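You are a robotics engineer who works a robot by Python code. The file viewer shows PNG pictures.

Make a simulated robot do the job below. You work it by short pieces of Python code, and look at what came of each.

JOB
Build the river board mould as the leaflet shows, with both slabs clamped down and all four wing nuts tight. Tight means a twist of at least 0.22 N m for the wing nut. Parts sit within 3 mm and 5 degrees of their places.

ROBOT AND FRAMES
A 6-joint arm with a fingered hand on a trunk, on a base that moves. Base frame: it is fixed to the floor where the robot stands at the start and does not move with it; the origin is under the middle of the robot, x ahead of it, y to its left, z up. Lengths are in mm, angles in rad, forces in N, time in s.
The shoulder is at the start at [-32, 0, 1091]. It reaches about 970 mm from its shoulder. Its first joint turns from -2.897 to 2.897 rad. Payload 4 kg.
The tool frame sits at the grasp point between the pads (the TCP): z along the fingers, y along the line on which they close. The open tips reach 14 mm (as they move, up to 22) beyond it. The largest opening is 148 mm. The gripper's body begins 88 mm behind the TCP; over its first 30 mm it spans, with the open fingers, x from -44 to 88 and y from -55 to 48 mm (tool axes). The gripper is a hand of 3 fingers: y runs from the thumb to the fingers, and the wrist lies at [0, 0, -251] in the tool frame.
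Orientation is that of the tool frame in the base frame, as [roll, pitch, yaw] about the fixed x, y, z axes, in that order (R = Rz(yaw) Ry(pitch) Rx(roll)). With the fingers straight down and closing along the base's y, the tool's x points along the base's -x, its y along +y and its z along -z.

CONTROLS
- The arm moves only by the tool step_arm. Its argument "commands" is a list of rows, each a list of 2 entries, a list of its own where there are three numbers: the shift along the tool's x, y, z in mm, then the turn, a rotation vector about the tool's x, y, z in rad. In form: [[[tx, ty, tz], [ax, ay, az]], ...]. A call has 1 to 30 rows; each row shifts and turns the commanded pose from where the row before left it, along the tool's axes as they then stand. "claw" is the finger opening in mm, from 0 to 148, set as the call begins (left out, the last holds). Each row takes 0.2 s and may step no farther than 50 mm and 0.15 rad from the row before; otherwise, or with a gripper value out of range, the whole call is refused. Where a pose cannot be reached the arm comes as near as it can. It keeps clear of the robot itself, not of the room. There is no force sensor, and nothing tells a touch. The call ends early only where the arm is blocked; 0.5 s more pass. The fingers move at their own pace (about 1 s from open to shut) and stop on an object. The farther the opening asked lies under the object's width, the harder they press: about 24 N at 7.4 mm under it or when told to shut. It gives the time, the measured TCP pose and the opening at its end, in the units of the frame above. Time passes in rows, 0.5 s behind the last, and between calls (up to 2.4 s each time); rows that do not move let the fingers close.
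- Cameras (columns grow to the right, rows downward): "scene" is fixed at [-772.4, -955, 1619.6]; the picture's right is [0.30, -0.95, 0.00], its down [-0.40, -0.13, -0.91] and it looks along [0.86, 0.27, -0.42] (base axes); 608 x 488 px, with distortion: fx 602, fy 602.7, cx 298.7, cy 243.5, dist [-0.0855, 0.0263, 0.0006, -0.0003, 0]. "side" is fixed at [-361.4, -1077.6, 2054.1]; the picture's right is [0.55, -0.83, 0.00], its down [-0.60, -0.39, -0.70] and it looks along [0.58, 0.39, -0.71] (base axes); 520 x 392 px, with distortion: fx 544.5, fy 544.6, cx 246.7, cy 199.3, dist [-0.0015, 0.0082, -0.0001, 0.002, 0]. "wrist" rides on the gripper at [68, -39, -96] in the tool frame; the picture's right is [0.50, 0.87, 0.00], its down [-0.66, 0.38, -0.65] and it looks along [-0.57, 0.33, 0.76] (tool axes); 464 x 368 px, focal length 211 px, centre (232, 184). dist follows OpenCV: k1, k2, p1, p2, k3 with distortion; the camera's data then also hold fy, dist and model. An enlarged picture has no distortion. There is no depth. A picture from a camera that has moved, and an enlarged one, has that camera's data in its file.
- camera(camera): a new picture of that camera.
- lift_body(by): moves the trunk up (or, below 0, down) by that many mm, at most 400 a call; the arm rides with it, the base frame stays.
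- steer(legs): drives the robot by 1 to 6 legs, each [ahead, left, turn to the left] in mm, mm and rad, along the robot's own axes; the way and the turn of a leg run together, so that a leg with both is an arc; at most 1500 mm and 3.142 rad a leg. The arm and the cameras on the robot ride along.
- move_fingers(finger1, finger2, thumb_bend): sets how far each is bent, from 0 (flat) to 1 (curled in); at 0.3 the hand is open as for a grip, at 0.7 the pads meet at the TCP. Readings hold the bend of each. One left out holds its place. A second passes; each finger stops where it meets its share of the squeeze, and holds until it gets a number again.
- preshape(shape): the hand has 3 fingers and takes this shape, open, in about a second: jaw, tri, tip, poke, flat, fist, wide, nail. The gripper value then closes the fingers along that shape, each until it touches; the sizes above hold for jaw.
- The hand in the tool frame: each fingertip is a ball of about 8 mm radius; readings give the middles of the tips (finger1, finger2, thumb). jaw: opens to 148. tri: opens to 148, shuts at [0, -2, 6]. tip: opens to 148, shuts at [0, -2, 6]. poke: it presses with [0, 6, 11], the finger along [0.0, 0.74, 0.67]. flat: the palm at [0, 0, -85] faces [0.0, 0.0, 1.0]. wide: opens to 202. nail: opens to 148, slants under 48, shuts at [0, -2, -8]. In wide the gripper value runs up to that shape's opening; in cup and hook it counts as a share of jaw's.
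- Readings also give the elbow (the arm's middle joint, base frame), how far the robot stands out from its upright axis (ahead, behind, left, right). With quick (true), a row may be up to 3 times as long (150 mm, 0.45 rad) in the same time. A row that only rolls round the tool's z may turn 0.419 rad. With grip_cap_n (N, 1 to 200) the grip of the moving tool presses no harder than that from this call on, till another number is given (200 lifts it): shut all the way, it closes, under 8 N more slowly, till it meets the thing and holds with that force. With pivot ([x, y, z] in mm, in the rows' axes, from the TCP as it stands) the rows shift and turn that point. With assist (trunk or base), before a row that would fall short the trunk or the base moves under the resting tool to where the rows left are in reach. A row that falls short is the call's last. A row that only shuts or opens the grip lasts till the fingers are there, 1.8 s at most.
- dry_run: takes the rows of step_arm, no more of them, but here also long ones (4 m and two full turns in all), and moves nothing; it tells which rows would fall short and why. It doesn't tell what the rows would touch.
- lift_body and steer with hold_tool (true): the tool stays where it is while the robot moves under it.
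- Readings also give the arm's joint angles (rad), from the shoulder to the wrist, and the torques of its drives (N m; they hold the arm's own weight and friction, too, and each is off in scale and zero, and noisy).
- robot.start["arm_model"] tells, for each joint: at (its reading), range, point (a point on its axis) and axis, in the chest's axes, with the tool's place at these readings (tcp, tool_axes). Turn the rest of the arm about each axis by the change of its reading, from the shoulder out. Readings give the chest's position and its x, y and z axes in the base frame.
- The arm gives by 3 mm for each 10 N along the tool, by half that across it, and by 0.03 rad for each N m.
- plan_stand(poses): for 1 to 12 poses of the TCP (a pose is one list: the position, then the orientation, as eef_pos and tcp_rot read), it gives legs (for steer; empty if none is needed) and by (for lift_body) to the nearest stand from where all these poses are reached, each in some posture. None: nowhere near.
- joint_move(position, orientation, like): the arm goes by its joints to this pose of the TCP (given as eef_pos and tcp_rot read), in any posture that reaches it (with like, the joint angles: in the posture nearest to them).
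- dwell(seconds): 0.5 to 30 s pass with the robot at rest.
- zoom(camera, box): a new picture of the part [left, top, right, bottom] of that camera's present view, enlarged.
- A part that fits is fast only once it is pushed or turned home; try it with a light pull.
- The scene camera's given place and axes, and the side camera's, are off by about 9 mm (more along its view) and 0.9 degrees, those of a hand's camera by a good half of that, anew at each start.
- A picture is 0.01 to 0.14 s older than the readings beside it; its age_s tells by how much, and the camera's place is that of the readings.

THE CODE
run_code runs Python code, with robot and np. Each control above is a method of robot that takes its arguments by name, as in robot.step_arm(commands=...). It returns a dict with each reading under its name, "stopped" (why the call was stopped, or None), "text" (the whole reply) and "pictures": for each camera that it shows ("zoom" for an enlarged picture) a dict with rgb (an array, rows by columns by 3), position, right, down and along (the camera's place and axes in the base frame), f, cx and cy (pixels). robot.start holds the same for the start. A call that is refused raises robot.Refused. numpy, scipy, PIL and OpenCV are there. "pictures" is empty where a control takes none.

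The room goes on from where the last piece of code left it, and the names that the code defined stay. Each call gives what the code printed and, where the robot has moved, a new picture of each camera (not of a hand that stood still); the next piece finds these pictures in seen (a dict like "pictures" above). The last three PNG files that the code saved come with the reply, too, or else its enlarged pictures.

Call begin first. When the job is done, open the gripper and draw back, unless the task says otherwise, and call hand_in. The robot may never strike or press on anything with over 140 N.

Request:
begin()

```text
The code runs in /workdir/runs/start0.
time_s: 0.0
eef_pos: [-38.9, -431.3, 1173.4]
tcp_rot: [-3.142, -0.001, -3.141]
width: 148.1
shape: jaw
bend: [0.3, 0.3, 0.3]
fingertips: [[70.4, 41.0, 6.2], [-71.6, 40.6, 6.7], [0.0, -82.4, 5.3]]
joint angles: [1.707, 0.14, 0.0, 1.649, 0.161, 1.375, 2.972]
joint torques: [1.81, -12.4, -0.36, -6.34, -0.01, -0.36, -0.14]
elbow: [12.6, -87.4, 1455.6]
trunk travel left (down, up): [-244.0, 73.0]
robot x, y, heading: [1.5, -1.0, 0.003]
stands out: [260.0, 296.0, 362.0, 523.0]
chest position: [-61.3, 0.3, 1097.1]
chest axes: [[0.9874, 0.0, -0.1585], [0.0, 1.0, 0.0], [0.1585, 0.0, 0.9874]]
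at 0 s; pictures: scene, wrist, side
```

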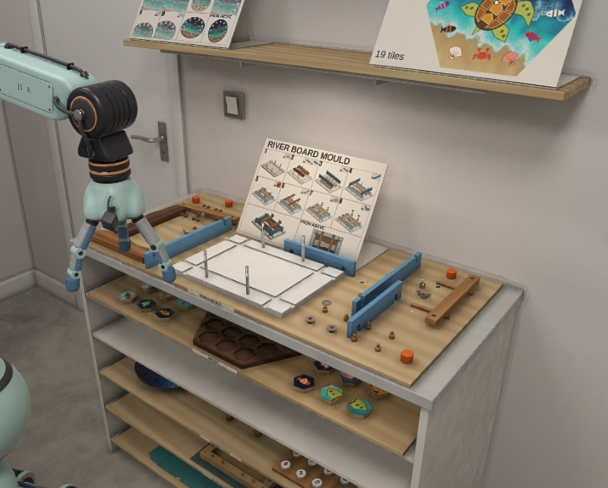

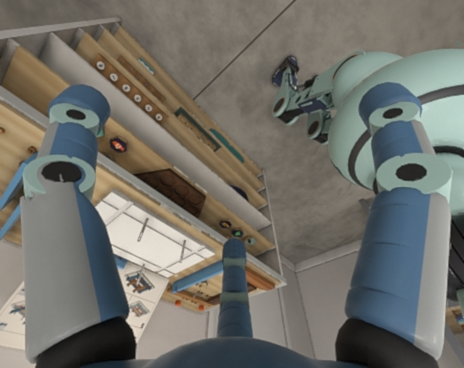

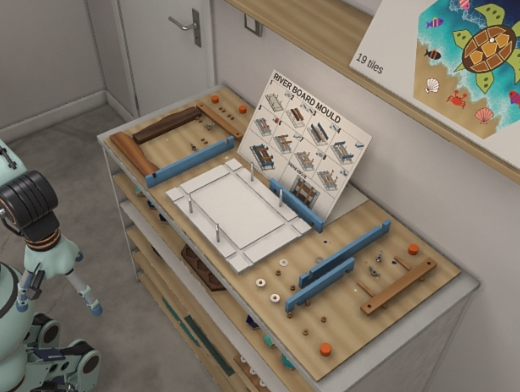

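```python
from PIL import Image
import json
def save(p,name):
    Image.fromarray(np.asarray(p['rgb']).astype(np.uint8)).save(name)
r=robot.zoom(camera='scene',box=[230,130,400,270]); p=r['pictures']['zoom']; save(p,'z1.png'); print(p['rgb'].shape,{k:v for k,v in p.items() if k!='rgb'})
r=robot.zoom(camera='side',box=[240,60,390,240]); p=r['pictures']['zoom']; save(p,'z2.png')
print(json.dumps({k:v for k,v in robot.start.items() if k not in('pictures','text')},default=str))
print({c:{k:v for k,v in p.items() if k!='rgb'} for c,p in robot.start['pictures'].items()})
```

```text
(486, 608, 3) {'position': array([-772.4, -955. , 1619.6]), 'right': array([ 0.3028, -0.953 ,  0.    ]), 'down': array([-0.4049, -0.1286, -0.9053]), 'along': array([ 0.8628,  0.2741, -0.4248]), 'f': 2082.8, 'cx': 246.9, 'cy': 394.5, 'age_s': 0.109}
{"stopped": null, "time_s": 0.0, "eef_pos": [-38.9, -431.3, 1173.4], "tcp_rot": [-3.142, -0.001, -3.141], "width": 148.1, "shape": "jaw", "bend": [0.3, 0.3, 0.3], "fingertips": [[70.4, 41.0, 6.2], [-71.6, 40.6, 6.7], [0.0, -82.4, 5.3]], "joint angles": [1.707, 0.14, 0.0, 1.649, 0.161, 1.375, 2.972], "joint torques": [1.81, -12.4, -0.36, -6.34, -0.01, -0.36, -0.14], "elbow": [12.6, -87.4, 1455.6], "trunk travel left (down, up)": [-244.0, 73.0], "robot x, y, heading": [1.5, -1.0, 0.003], "stands out": [260.0, 296.0, 362.0, 523.0], "chest position": [-61.3, 0.3, 1097.1], "chest axes": [[0.9874, 0.0, -0.1585], [0.0, 1.0, 0.0], [0.1585, 0.0, 0.9874]], "arm_model": {"at": [1.70658, 0.1405, 0.0, 1.64969, 0.16109, 1.37567, 2.97247], "range": [[-2.86234, 2.86234], [-1.46608, 2.05949], [0.0, 0.0], [0.03491, 2.56563], [-2.86234, 2.86234], [-2.00713, 2.00713], [-3.00197, 3.00197]], "point": [[30.0, 0.0, -167.5], [30.0, 0.0, 0.0], [27.9, -15.6, 111.2], [17.8, -89.2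, 365.4], [2.1, -204.4, 378.4], [-29.0, -431.6, 327.3], [-17.8, -431.7, 258.2]], "axis": [[0.0, 0.0, -1.0], [0.9908, -0.1353, 0.0], [0.0, 0.0, 0.0], [0.9908, -0.1353, 0.0], [-0.1321, -0.9671, -0.2175], [0.9733, -0.1681, 0.1565], [0.1588, 0.0, -0.9873]], "slides": [false, false, false, false, false, false, false], "tcp": [10.8, -431.7, 79.8], "tool_axes": [[-0.9873, -0.0002, -0.1588], [-0.0002, 1.0, -0.0001], [0.1588, 0.0, -0.9873]]}}
{'scene': {'position': array([-772.4, -955. , 1619.6]), 'right': array([ 0.3028, -0.953 ,  0.    ]), 'down': array([-0.4049, -0.1286, -0.9053]), 'along': array([ 0.8628,  0.2741, -0.4248]), 'f': 602.0, 'cx': 298.7, 'cy': 243.5, 'fy': 602.7, 'dist': array([-0.0855,  0.0263,  0.0006, -0.0003,  0.    ]), 'model': 'radial', 'age_s': 0.109}, 'wrist': {'position': array([-104.4, -470.8, 1269.4]), 'right': array([-0.5014,  0.8652, -0.0016]), 'down': array([0.6549, 0.3807, 0.6528]), 'along': array([ 0.5654,  0.3262, -0.7575]), 'f': 211.3, 'cx': 232.0, 'cy': 184.0, 'age_s': 0.046}, 'side': {'position': array([ -361.4, -1077.6,  2054.1]), 'right': array([ 0.5521, -0.8338,  0.    ]), 'down': array([-0.5953, -0.3941, -0.7002]), 'along': array([ 0.5838,  0.3866, -0.7139]), 'f': 544.5, 'cx': 246.7, 'cy': 199.3, 'fy': 544.6, 'dist': array([-0.0015,  0.0082, -0.0001,  0.002 ,  0.    ]), 'model': 'radial', 'age_s': 0.097}}
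at 0 s; pictures: z1.png, z2.png
```

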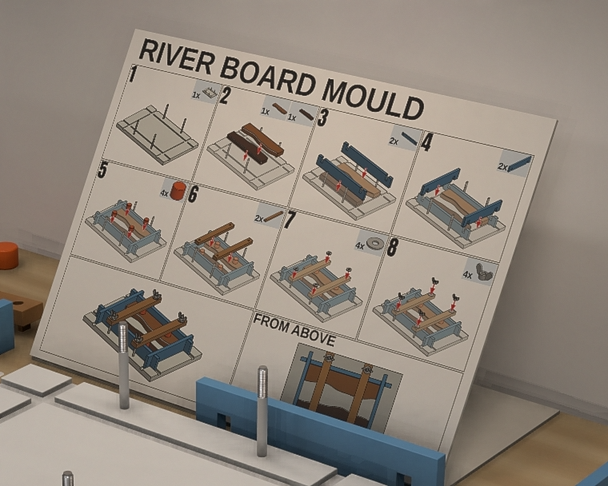

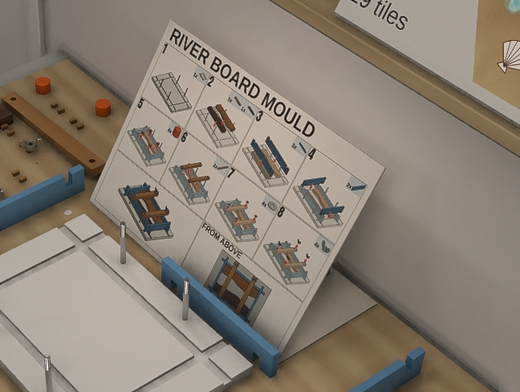

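```python
def Z(cam,box,name=None,up=1):
    r=robot.zoom(camera=cam,box=[int(b) for b in box]); p=r['pictures']['zoom']
    if name:
        im=Image.fromarray(np.asarray(p['rgb']).astype(np.uint8))
        if up!=1: im=im.resize((int(im.width*up),int(im.height*up)),Image.LANCZOS)
        im.save(name)
    return p
Z('scene',[252,142,322,198],'z1.png',1.7)
Z('scene',[312,152,382,208],'z2.png',1.7)
Z('scene',[240,175,310,231],'z3.png',1.7)
```

```text
at 0 s; pictures: z1.png, z2.png, z3.png
```

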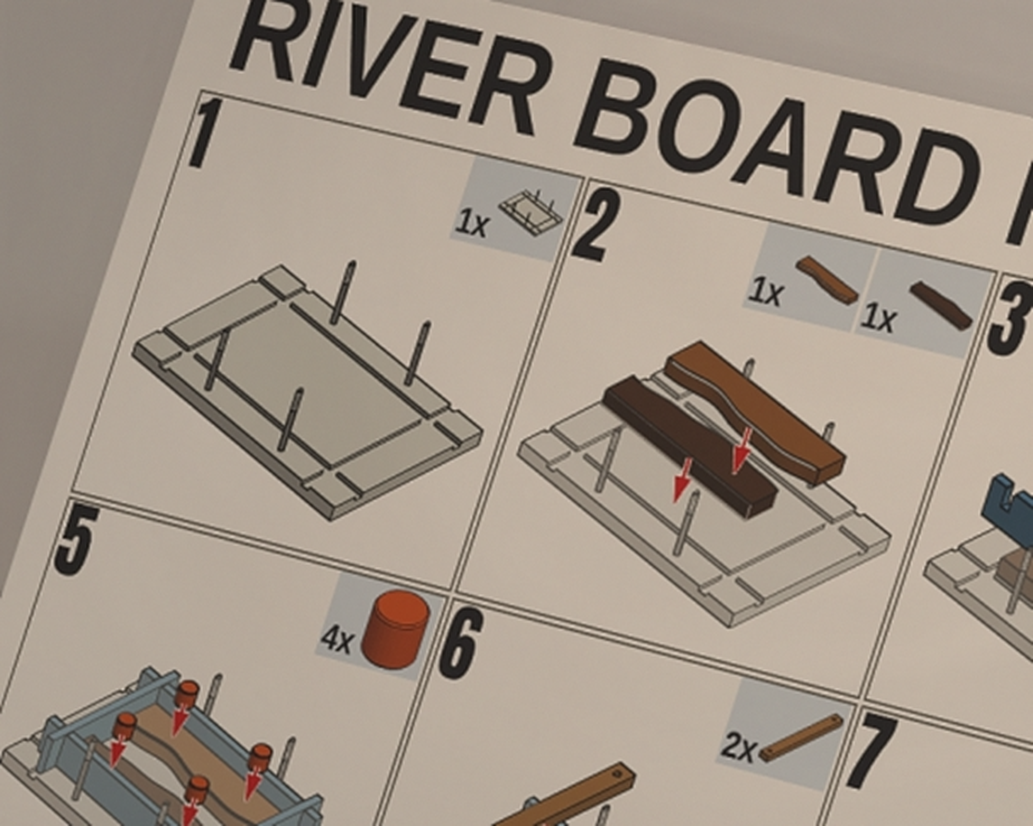

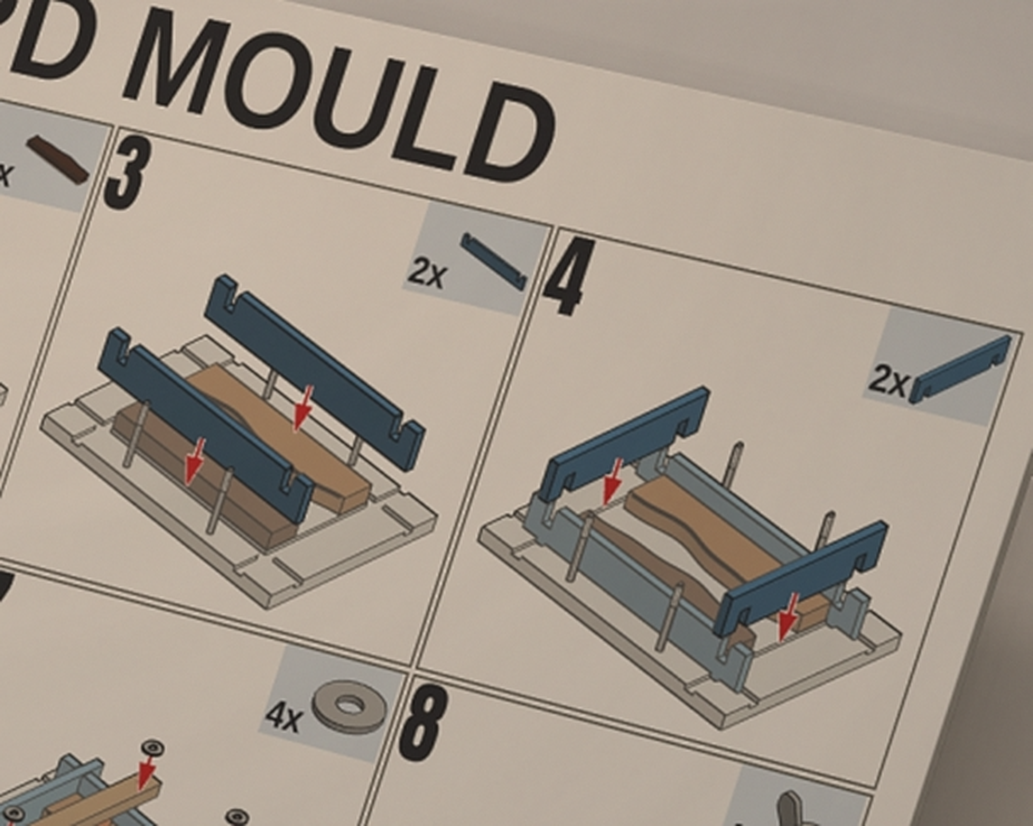

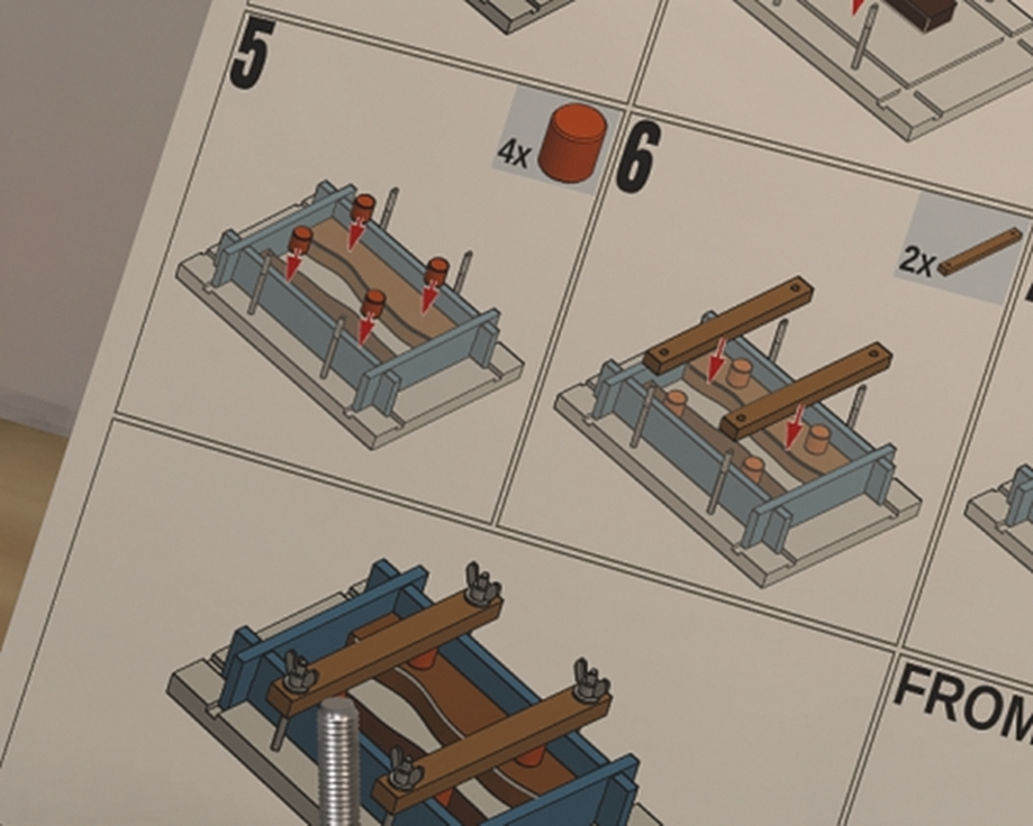

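```python
Z('scene',[305,188,375,244],'z1.png',1.7)
Z('scene',[238,200,308,256],'z2.png',1.7)
Z('side',[275,165,335,215],'z3.png',1.9)
```

```text
at 0 s; pictures: z1.png, z2.png, z3.png
```

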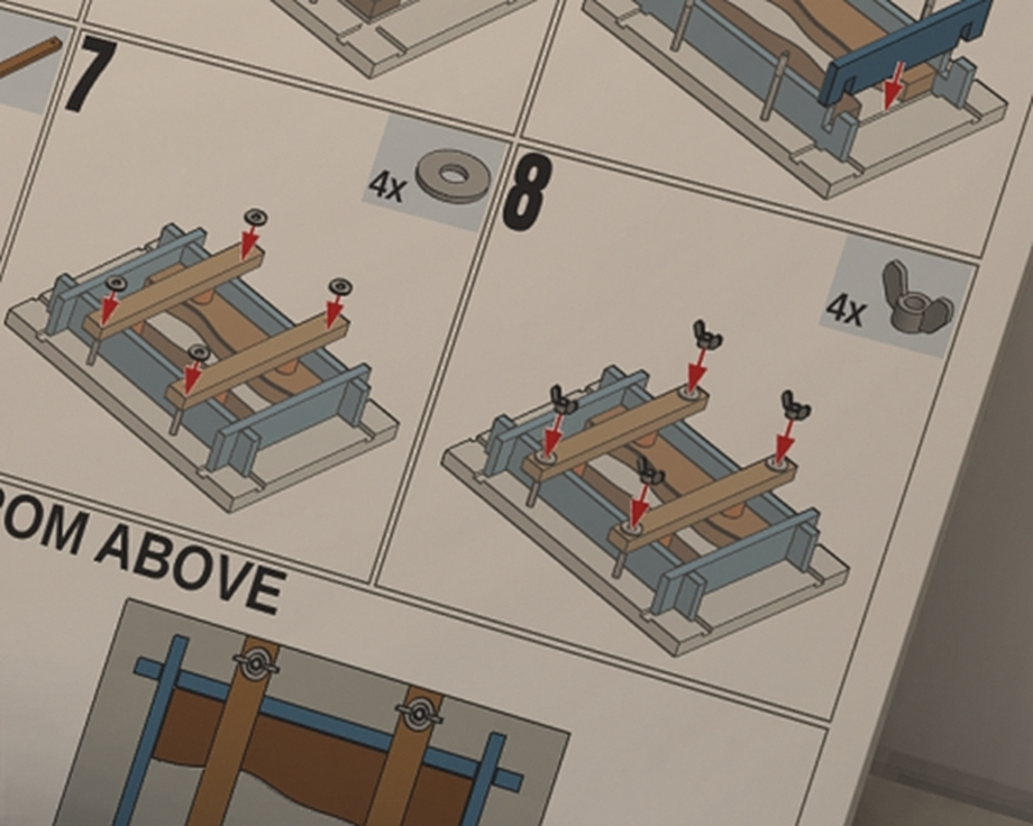

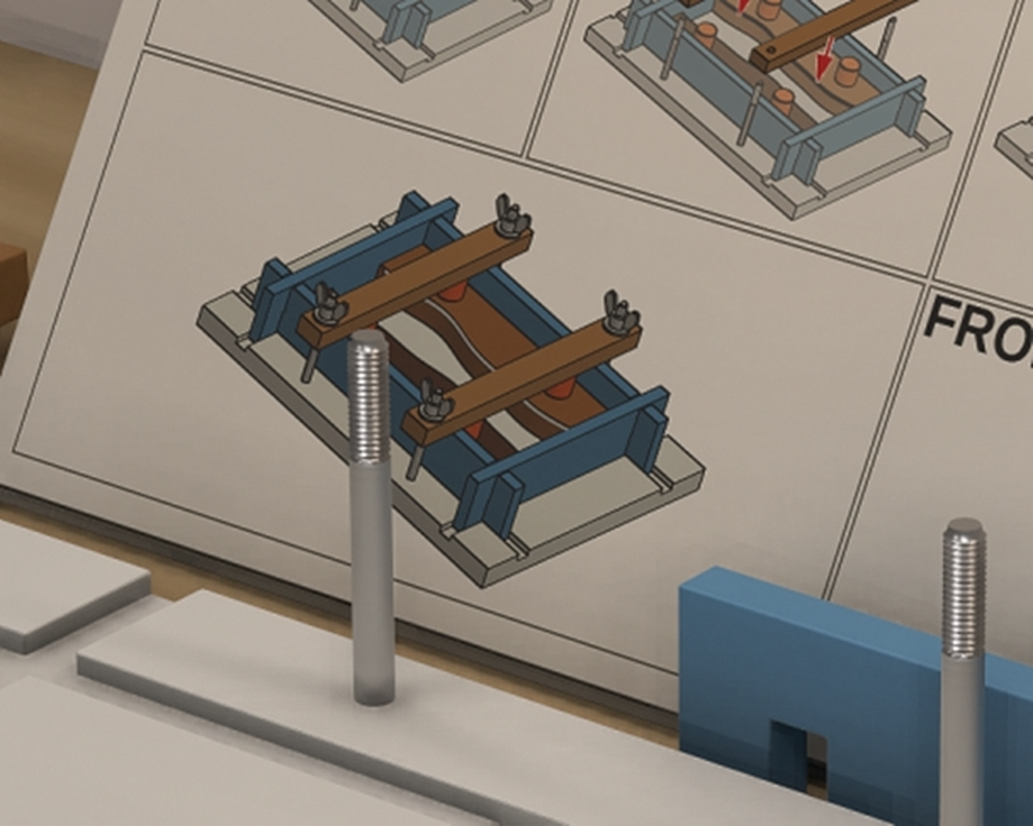

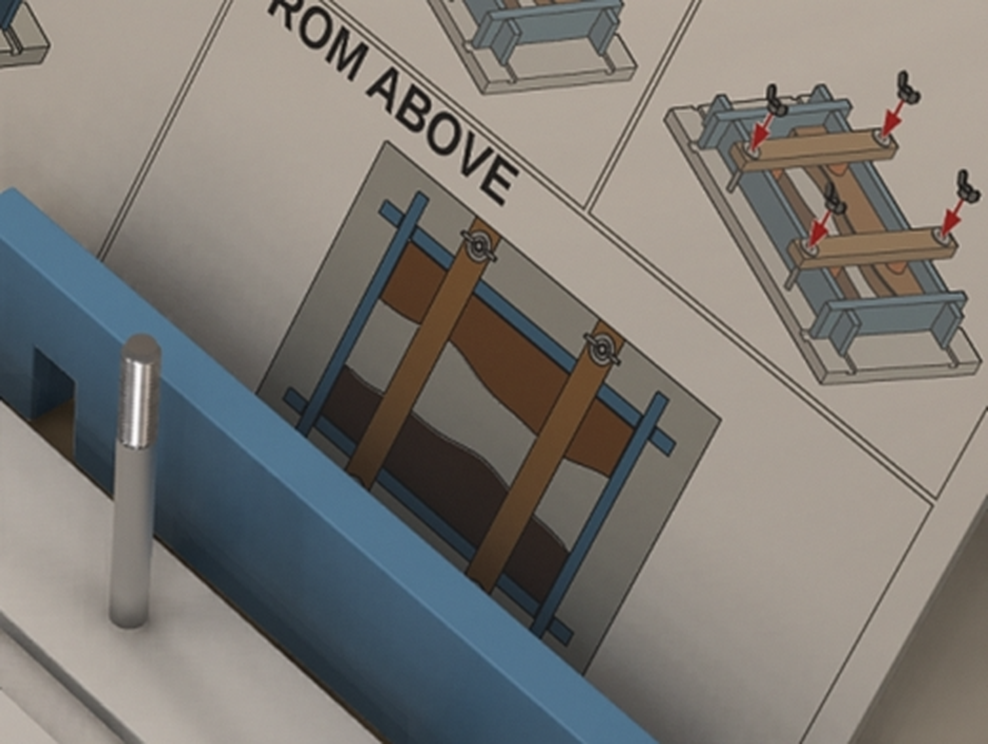

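```python
Z('side',[100,80,260,200],'z1.png',2)
Z('side',[240,215,450,375],'z2.png',2)
Z('side',[160,150,330,280],'z3.png',2)
```

```text
at 0 s; pictures: z1.png, z2.png, z3.png
```

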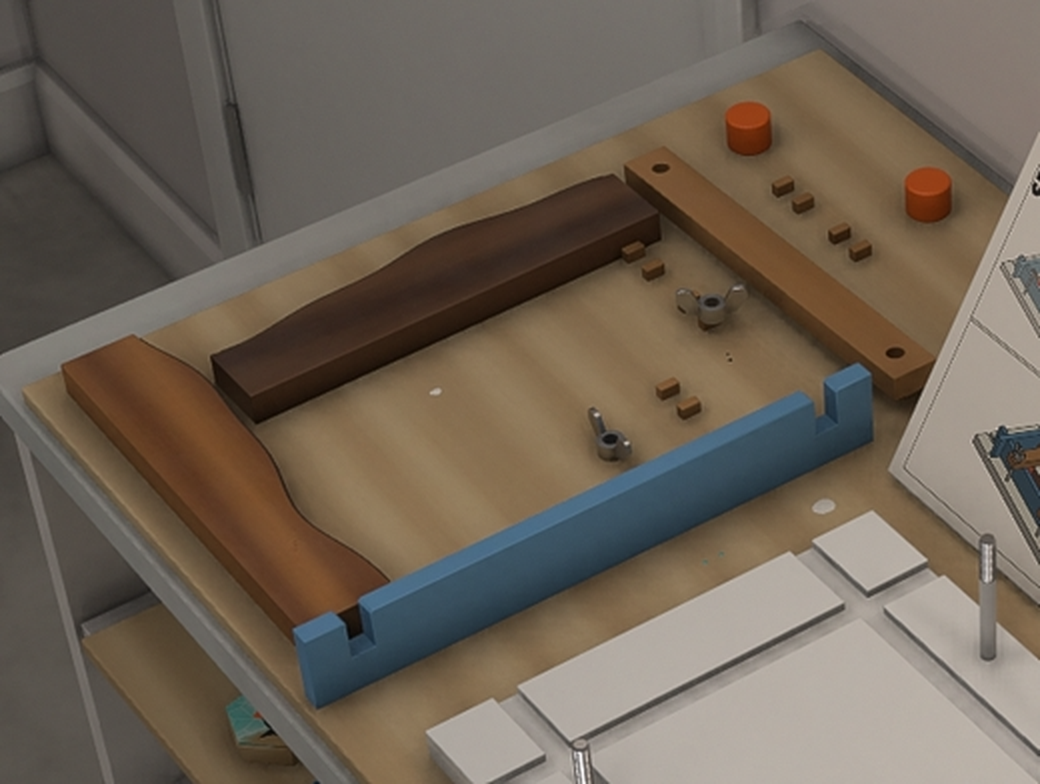

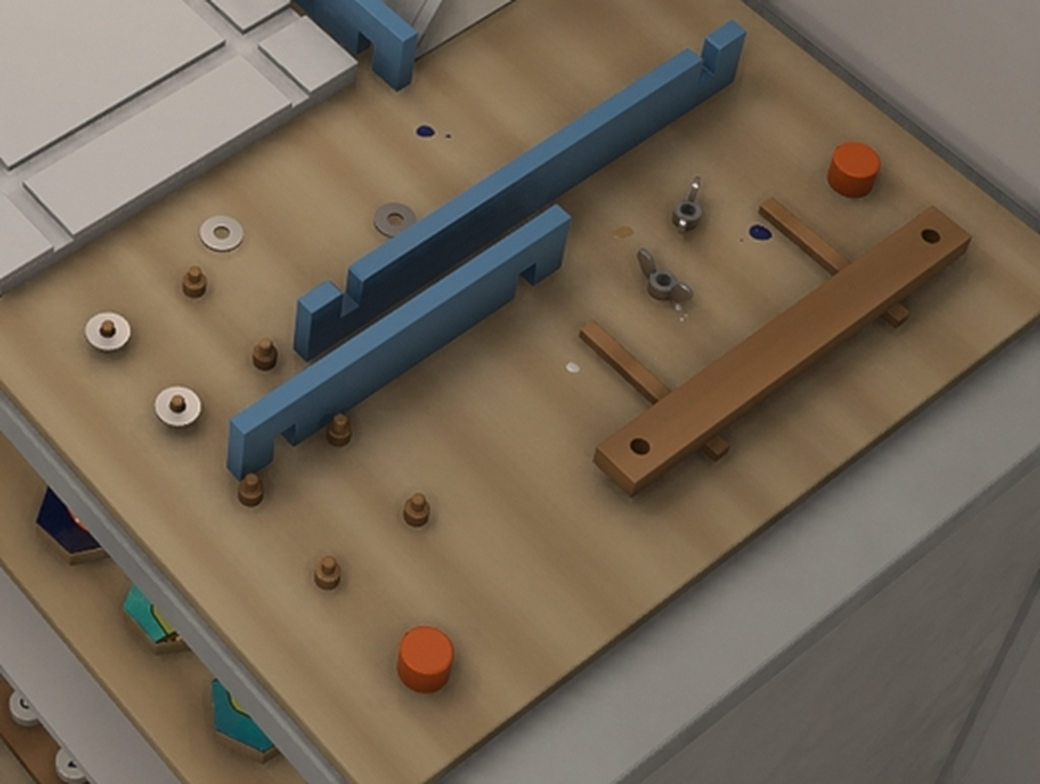

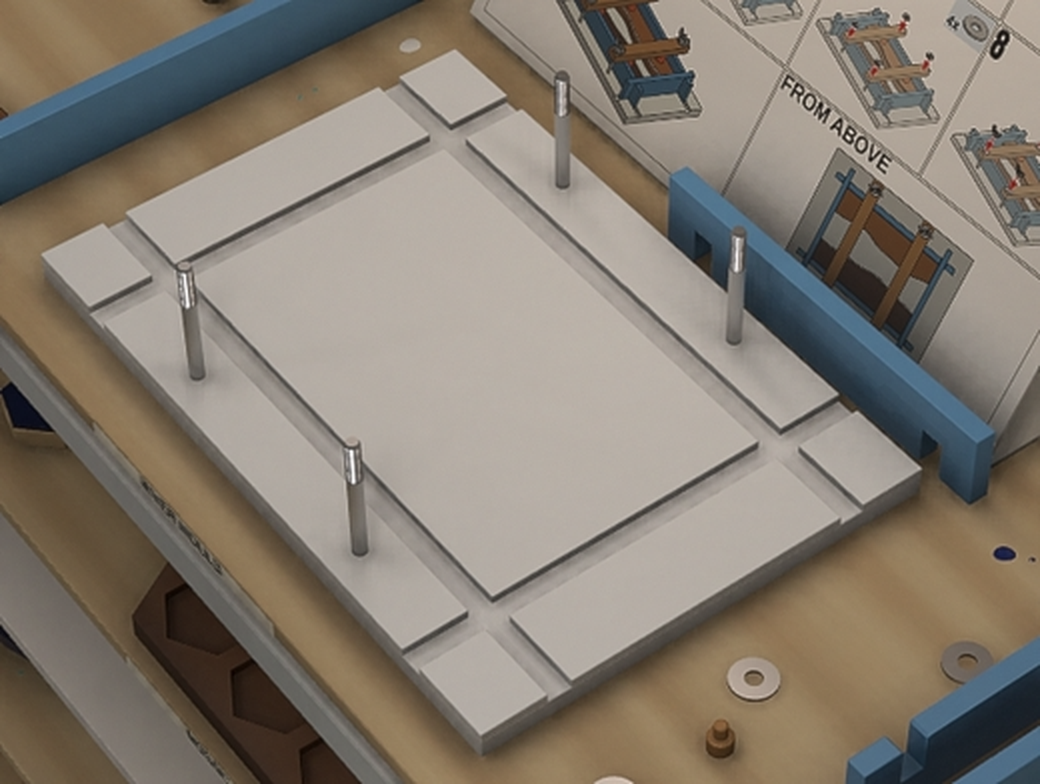

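```python
Z('scene',[85,165,245,293],'z1.png',1.8)
Z('scene',[295,235,495,395],'z2.png',1.8)
Z('scene',[165,195,365,355],'z3.png',1.8)
```

```text
at 0 s; pictures: z1.png, z2.png, z3.png
```

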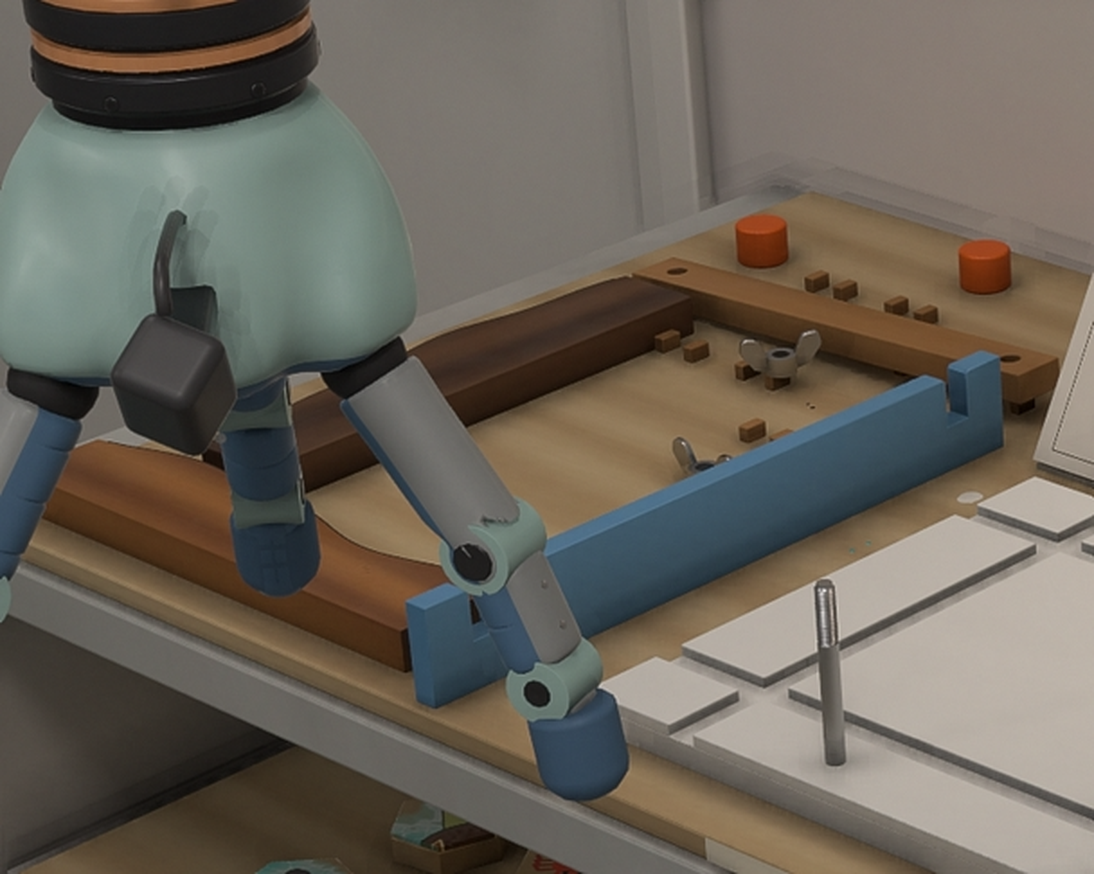

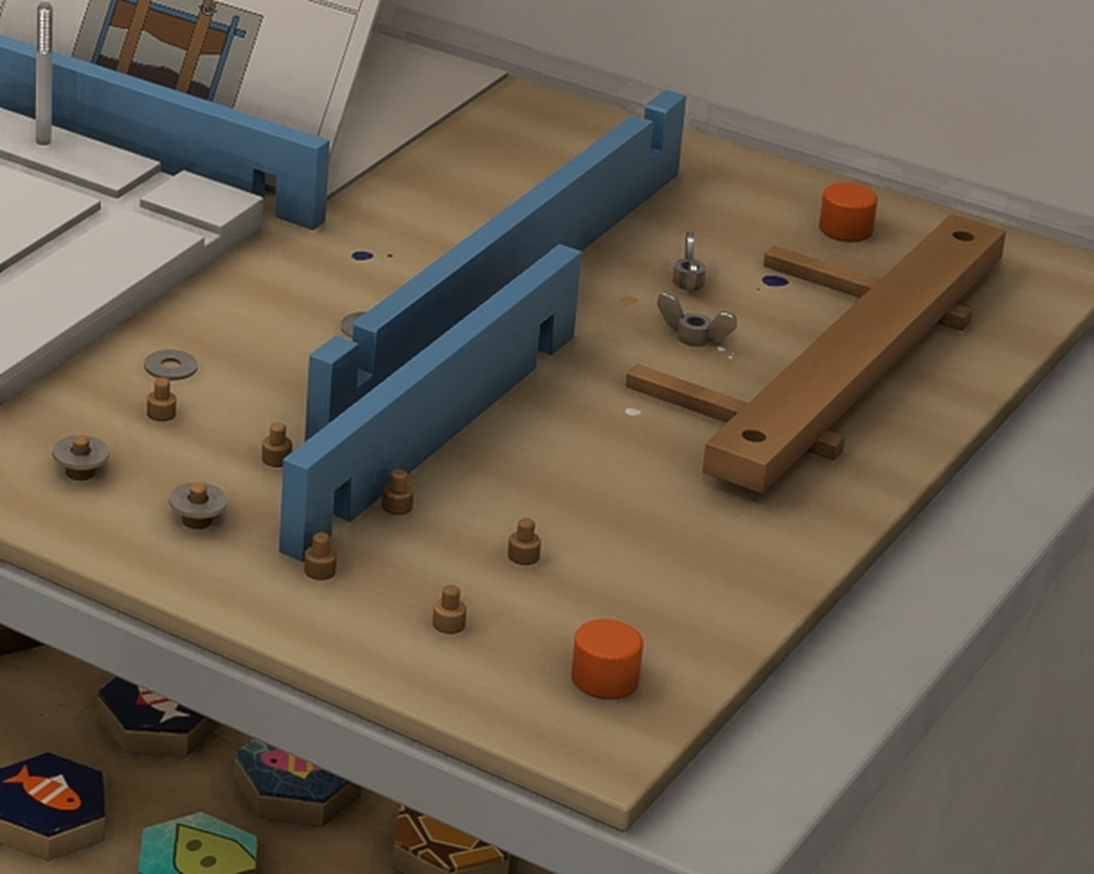

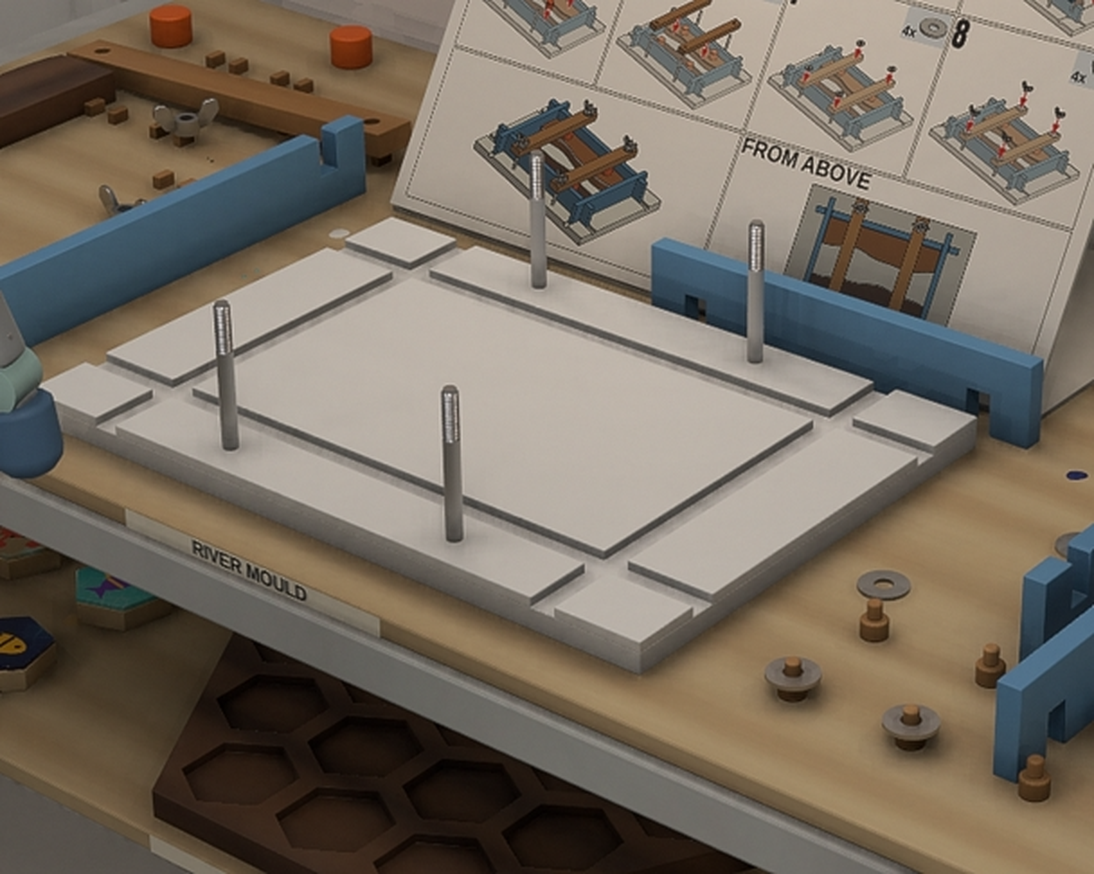

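```python
import cv2, time, pickle
from scipy.spatial.transform import Rotation as Rot
from scipy.optimize import least_squares
np.set_printoptions(precision=2,suppress=True,linewidth=160)
def ray(p,u,v):
    d=np.array(p['along'])+np.array(p['right'])*(u-p['cx'])/p['f']+np.array(p['down'])*(v-p['cy'])/p.get('fy',p['f'])
    return np.array(p['position'],float),d/np.linalg.norm(d)
def tri(rays):
    A=np.zeros((3,3));b=np.zeros(3)
    for o,d in rays:
        M=np.eye(3)-np.outer(d,d);A+=M;b+=M@o
    x=np.linalg.solve(A,b)
    return x,[float(np.linalg.norm(np.cross(x-o,d))) for o,d in rays]
def onz(p,u,v,z):
    o,d=ray(p,u,v);return o+d*(z-o[2])/d[2]
def proj(p,X):
    X=np.asarray(X,float)-np.array(p['position'])
    z=X@np.array(p['along'])
    return np.stack([p['cx']+p['f']*(X@np.array(p['right']))/z,p['cy']+p.get('fy',p['f'])*(X@np.array(p['down']))/z],-1)
pa=Z('side',[160,150,330,280]);pb=Z('scene',[165,195,365,355])
A=[(562,76),(738,232),(184,266),(351,443),(563,185),(734,341),(197,376),(360,551),(482,737),(920,468),(455,50),(42,257),(494,596),(757,444)]
B=[(536,153),(756,223),(222,303),(450,389),(539,286),(755,360),(230,447),(455,538),(640,644),(976,418),(392,217),(40,385),(604,552),(812,421)]
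for a,b in zip(A,B):
    print(*tri([ray(pa,a[0]/2,a[1]/2),ray(pb,b[0]/1.8,b[1]/1.8)]))
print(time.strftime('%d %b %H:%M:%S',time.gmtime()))
# keep sharp tiles of the start state
tiles={'side':[],'scene':[]}
for x in range(95,470,70):
    for y in range(75,390,55):
        tiles['side'].append(Z('side',[x,y,min(x+86,520),min(y+65,392)]))
for x in range(75,520,85):
    for y in range(130,400,68):
        tiles['scene'].append(Z('scene',[x,y,x+101,y+81]))
print(len(tiles['side']),len(tiles['scene']))
Image.new('RGB',(8,8)).save('n.png')
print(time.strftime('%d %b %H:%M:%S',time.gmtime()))
```

```text
[ 682.81 -395.5   949.31] [9.365951760730974, 9.365951760731194]
[ 635.74 -528.54  948.63] [8.645864718429602, 8.645864718429785]
[ 467.08 -320.9   951.58] [9.31834466199132, 9.318344661991217]
[ 419.52 -453.87  951.06] [8.70211140372731, 8.702111403727356]
[ 684.15 -395.23  872.28] [9.99374915453979, 9.993749154539895]
[ 636.97 -528.69  872.04] [9.458093575458774, 9.458093575458761]
[ 467.41 -320.37  874.86] [10.29627034683706, 10.296270346837261]
[ 421.07 -453.45  874.05] [9.481967641564093, 9.481967641564083]
[ 364.94 -561.14  871.44] [9.124913836583902, 9.124913836584035]
[ 616.55 -647.11  868.8 ] [8.266388965073137, 8.26638896507293]
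[ 740.26 -287.85  873.18] [10.225838748840264, 10.225838748840305]
[ 483.51 -210.53  883.31] [9.401848464436075, 9.401848464436188]
[ 435.98 -519.53  870.24] [9.317144899365372, 9.317144899365257]
[ 584.71 -573.6   871.02] [9.07103455478781, 9.071034554787733]
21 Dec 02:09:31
36 24
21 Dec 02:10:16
at 0 s; pictures: n.png
```

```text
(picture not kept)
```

```python
C0=np.array([552.,-424.,0]); TH=np.radians(-19.3)
def Rz(a): return np.array([[np.cos(a),-np.sin(a),0],[np.sin(a),np.cos(a),0],[0,0,1.]])
def S2W(p): return np.asarray(p,float)@Rz(TH).T+C0
def W2S(p): return (np.asarray(p,float)-C0)@Rz(TH)
def ortho(ps,z,xr,yr,s=1.5,grid=50):
    # picture: up = +x_s, left = +y_s
    xs=np.arange(xr[1],xr[0],-1/s); ys=np.arange(yr[1],yr[0],-1/s)
    YY,XX=np.meshgrid(ys,xs); P=S2W(np.stack([XX,YY,np.full_like(XX,z)],-1))
    out=np.zeros(XX.shape+(3,),np.uint8); best=np.zeros(XX.shape)
    for p in ps:
        uv=proj(p,P).astype(np.float32)-0.5; h,w=p['rgb'].shape[:2]
        sc=np.minimum(np.minimum(uv[...,0],w-1-uv[...,0]),np.minimum(uv[...,1],h-1-uv[...,1]))
        sc=np.where((P-np.array(p['position']))@np.array(p['along'])>0,sc,-1)
        m=sc>best
        if m.any():
            im=cv2.remap(np.ascontiguousarray(p['rgb']).astype(np.uint8),uv[...,0].copy(),uv[...,1].copy(),cv2.INTER_CUBIC)
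            out[m]=im[m];best[m]=sc[m]
    if grid:
        for x in np.arange(np.ceil(xr[0]/grid)*grid,xr[1],grid):
            r=int(round((xr[1]-x)*s)); cv2.line(out,(0,r),(8,r),(0,255,255),1); cv2.putText(out,'%d'%x,(10,r+4),0,0.4,(0,255,255),1)
            for y in np.arange(np.ceil(yr[0]/grid)*grid,yr[1],grid):
                c=int(round((yr[1]-y)*s)); cv2.drawMarker(out,(c,r),(0,255,255),cv2.MARKER_CROSS,5,1)
        for y in np.arange(np.ceil(yr[0]/grid)*grid,yr[1],grid):
            c=int(round((yr[1]-y)*s)); cv2.putText(out,'%d'%y,(c-12,12),0,0.4,(0,255,255),1)
    return out
def sv(a,name): Image.fromarray(a).save(name)
sv(ortho(tiles['side'],856,(-250,350),(-650,650),1.2),'o1.png')
print(W2S([0,0,0]))
```

```text
[-661.12  217.73    0.  ]
at 0 s; pictures: o1.png
```

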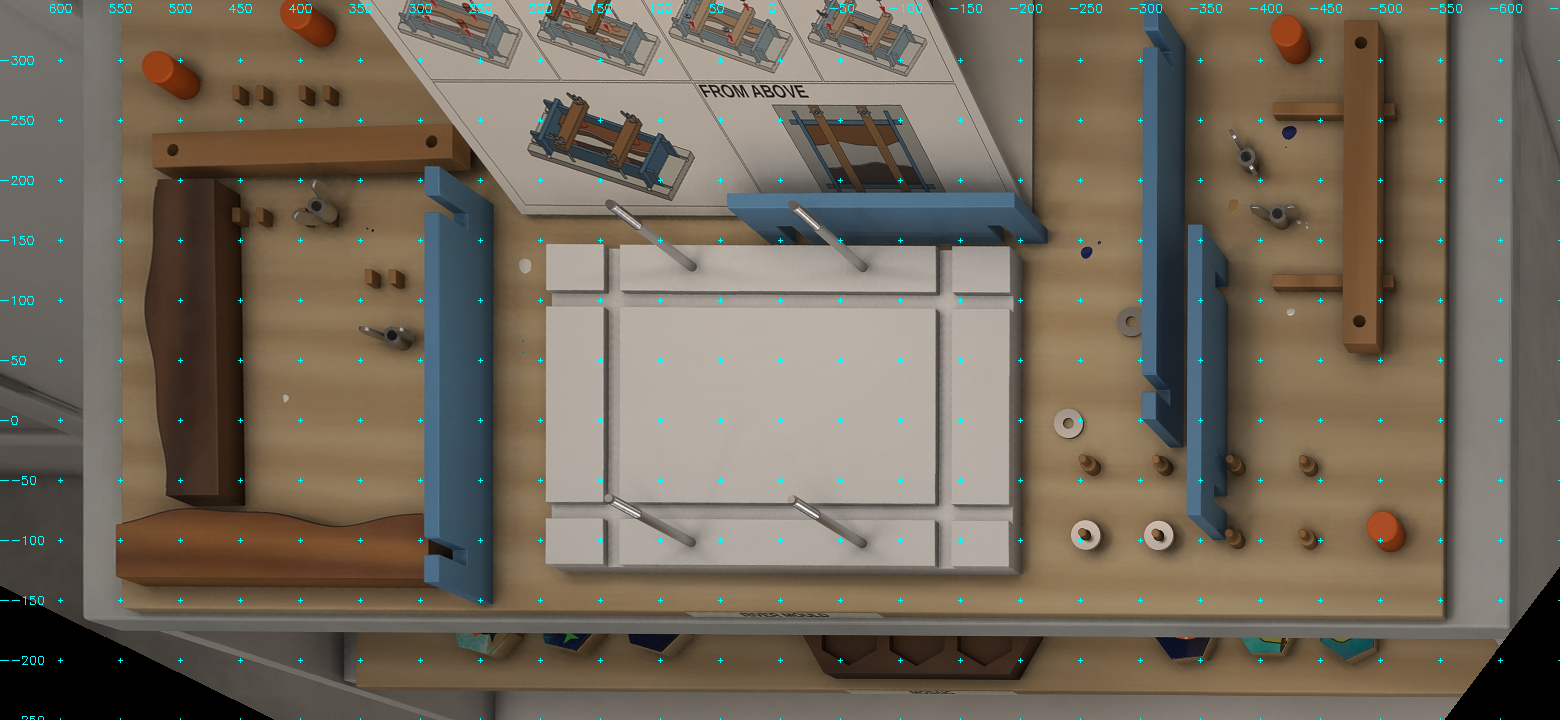

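```python
ps=Z('scene',[0,0,608,488],'z1.png',2); pd=Z('side',[0,0,520,392],'z2.png',2)
```

```text
at 0 s; pictures: z1.png, z2.png
```

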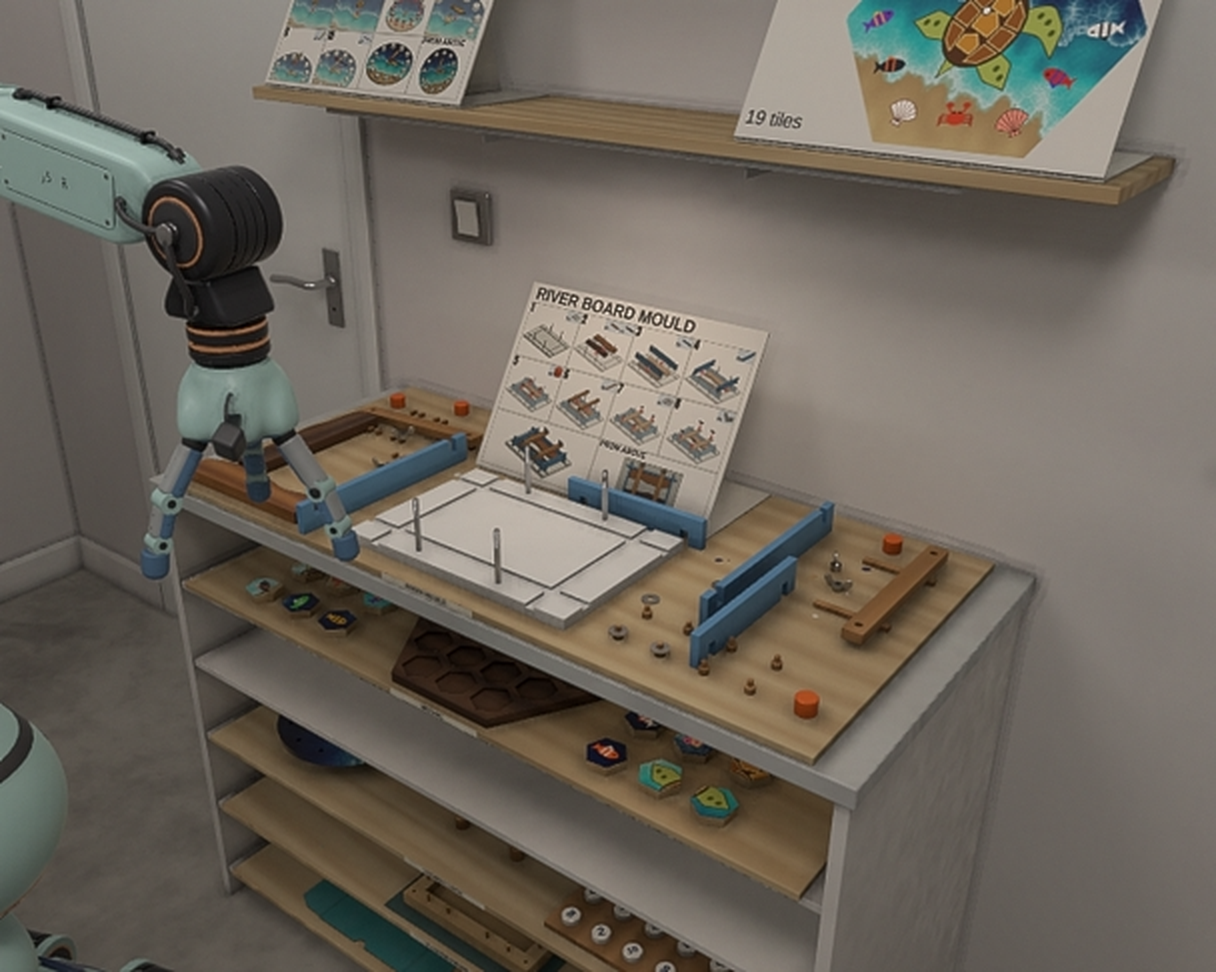

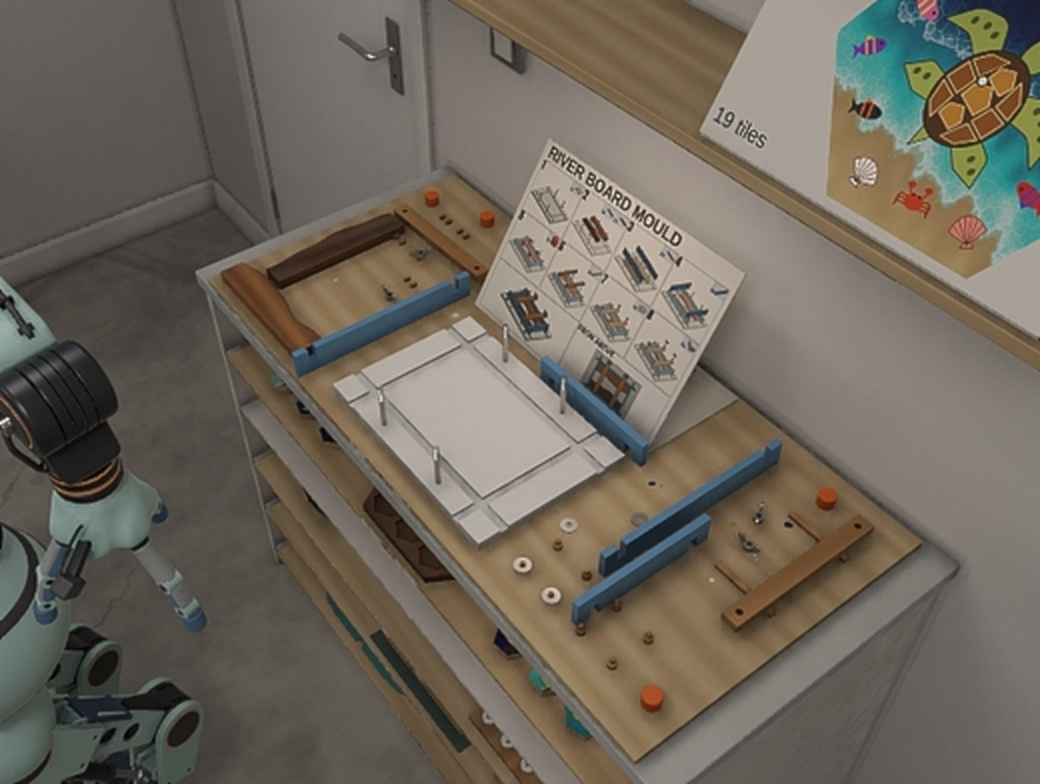

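```python
for n,a,b in [('leafTL',(534,281),(548,139)),('leafTR',(769,333),(746,273)),('leafBL',(477,466),(476,302)),('poster',(734,135),(699,133)),('cabBR',(1034,576),(958,567)),('boardBR',(993,566),(920,544)),('boardFR',(813,758),(636,757)),('cabFL',(150,480),(196,274))]:
    x,e=tri([ray(ps,a[0]/2,a[1]/2),ray(pd,b[0]/2,b[1]/2)]);print(n,W2S(x),e[0])
print(robot.start['text'])
```

```text
leafTL [ 307.71  213.49 1129.98] 8.48168156379467
leafTR [ 320.72 -199.73 1121.51] 6.240585432695251
leafBL [177.62 232.65 851.06] 8.661144138019363
poster [ 157.07 -222.22 1410.78] 4.932202340748855
cabBR [ 378.7  -597.59  840.75] 8.694145215414505
boardBR [ 367.02 -543.93  843.71] 7.669736618700438
boardFR [-156.72 -539.61  846.59] 6.665930604905259
cabFL [-171.71  594.53  852.25] 14.201064765426118
time_s: 0.0
eef_pos: [-38.9, -431.3, 1173.4]
tcp_rot: [-3.142, -0.001, -3.141]
width: 148.1
shape: jaw
bend: [0.3, 0.3, 0.3]
fingertips: [[70.4, 41.0, 6.2], [-71.6, 40.6, 6.7], [0.0, -82.4, 5.3]]
joint angles: [1.707, 0.14, 0.0, 1.649, 0.161, 1.375, 2.972]
joint torques: [1.81, -12.4, -0.36, -6.34, -0.01, -0.36, -0.14]
elbow: [12.6, -87.4, 1455.6]
trunk travel left (down, up): [-244.0, 73.0]
robot x, y, heading: [1.5, -1.0, 0.003]
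stands out: [260.0, 296.0, 362.0, 523.0]
chest position: [-61.3, 0.3, 1097.1]
chest axes: [[0.9874, 0.0, -0.1585], [0.0, 1.0, 0.0], [0.1585, 0.0, 0.9874]]
at 0 s; pictures: none, as the robot has not moved
```

```python
def Rt(psi,tilt=None):
    # tool straight down, tool y (thumb->fingers) at angle psi (deg) in the shelf frame
    return Rot.from_euler('xyz',[np.pi,0,np.radians(psi)+TH+np.pi/2]).as_matrix()
def pose(ps_,psi): return list(map(float,S2W(ps_)))+list(map(float,Rot.from_matrix(Rt(psi)).as_euler('xyz')))
for name,L in [('mould',[([114,70,950],0),([-114,70,950],0),([114,-70,950],0),([-114,-70,950],0)]),('farR',[([310,-430,870],0)]),('farL',[([330,390,870],0),([280,500,870],0)])]:
    r=robot.plan_stand(poses=[pose(*l) for l in L]); print(name,r['text'])
AM=robot.start['arm_model']
def FK(q,st):
    R=np.array(AM['tool_axes']).T; p=np.array(AM['tcp'],float)
    for i in range(6,-1,-1):
        ax=np.array(AM['axis'][i],float)
        if np.linalg.norm(ax)<0.5: continue
        Q=Rot.from_rotvec(ax/np.linalg.norm(ax)*(q[i]-AM['at'][i])).as_matrix(); o=np.array(AM['point'][i])
        p=o+Q@(p-o); R=Q@R
    Cm=np.array(st['chest axes']).T
    return np.array(st['chest position'])+Cm@p, Cm@R
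print(FK(robot.start['joint angles'],robot.start))
```

```text
mould legs: [[150.0, -150.0, 0.0]]
by: 0.0
farR legs: [[150.0, -1200.0, 0.0]]
by: 0.0
farL legs: [[900.0, 450.0, 0.0]]
by: 0.0
(array([ -38.17, -431.71, 1174.66]), array([[-1., -0., -0.],
       [-0.,  1., -0.],
       [ 0., -0., -1.]]))
at 0 s; pictures: scene, wrist, side
```

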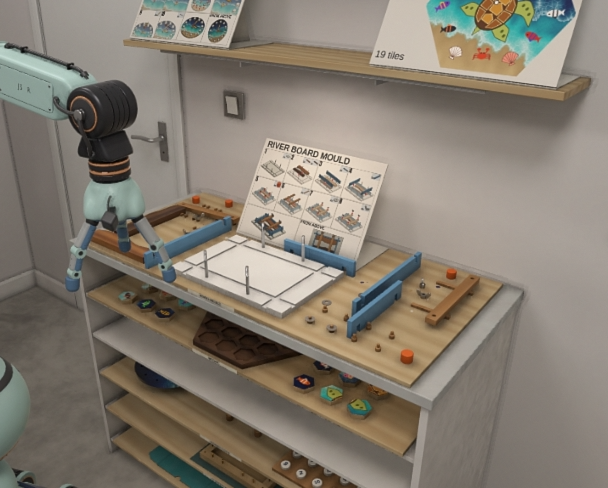

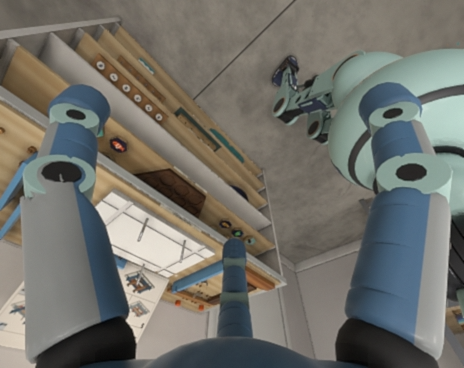

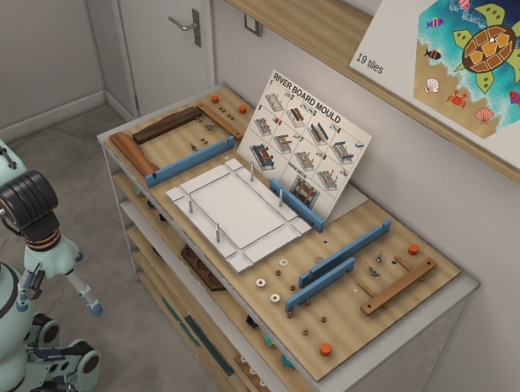

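```python
ST=robot.start
def brief(r):
    print('t',r['time_s'],'S',W2S(r['eef_pos']),'rot',r['tcp_rot'],'w',r['width'],'bend',r['bend'],'stop',r['stopped'])
    print(' q',r['joint angles'],'tau',r['joint torques'])
for by in [-100,-100]:
    r=robot.lift_body(by=by); print(r['text'])
```

```text
time_s: 1.8
eef_pos: [-37.9, -431.5, 1074.6]
tcp_rot: [-3.142, -0.001, -3.141]
width: 148.1
shape: jaw
bend: [0.3, 0.3, 0.3]
fingertips: [[70.4, 41.0, 6.2], [-71.6, 40.6, 6.7], [0.0, -82.4, 5.3]]
joint angles: [1.723, 0.145, 0.0, 1.66, 0.202, 1.372, 2.946]
joint torques: [1.97, -11.64, -0.44, -5.99, -0.1, -0.45, -0.1]
elbow: [23.2, -87.4, 1357.3]
trunk travel left (down, up): [-144.0, 173.0]
robot x, y, heading: [1.5, -1.0, 0.003]
stands out: [260.0, 316.0, 362.0, 523.0]
chest position: [-66.1, -0.8, 1001.7]
chest axes: [[0.9802, 0.0, -0.1981], [0.0, 1.0, 0.0], [0.1981, 0.0, 0.9802]]
time_s: 3.5
eef_pos: [-38.0, -432.3, 973.8]
tcp_rot: [-3.142, 0.001, -3.141]
width: 148.1
shape: jaw
bend: [0.3, 0.3, 0.3]
fingertips: [[70.4, 41.0, 6.2], [-71.6, 40.6, 6.7], [0.0, -82.4, 5.3]]
joint angles: [1.796, 0.161, 0.0, 1.637, 0.239, 1.403, 2.869]
joint torques: [2.33, -11.49, -0.38, -6.04, -0.07, -0.45, -0.09]
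elbow: [43.9, -95.8, 1247.4]
trunk travel left (down, up): [-44.0, 273.0]
robot x, y, heading: [1.5, -1.0, 0.003]
stands out: [260.0, 313.0, 362.0, 523.0]
chest position: [-49.3, -0.3, 895.0]
chest axes: [[0.9713, 0.0, -0.2379], [0.0, 1.0, 0.0], [0.2379, 0.0, 0.9713]]
at 4 s; pictures: scene, wrist, side
```

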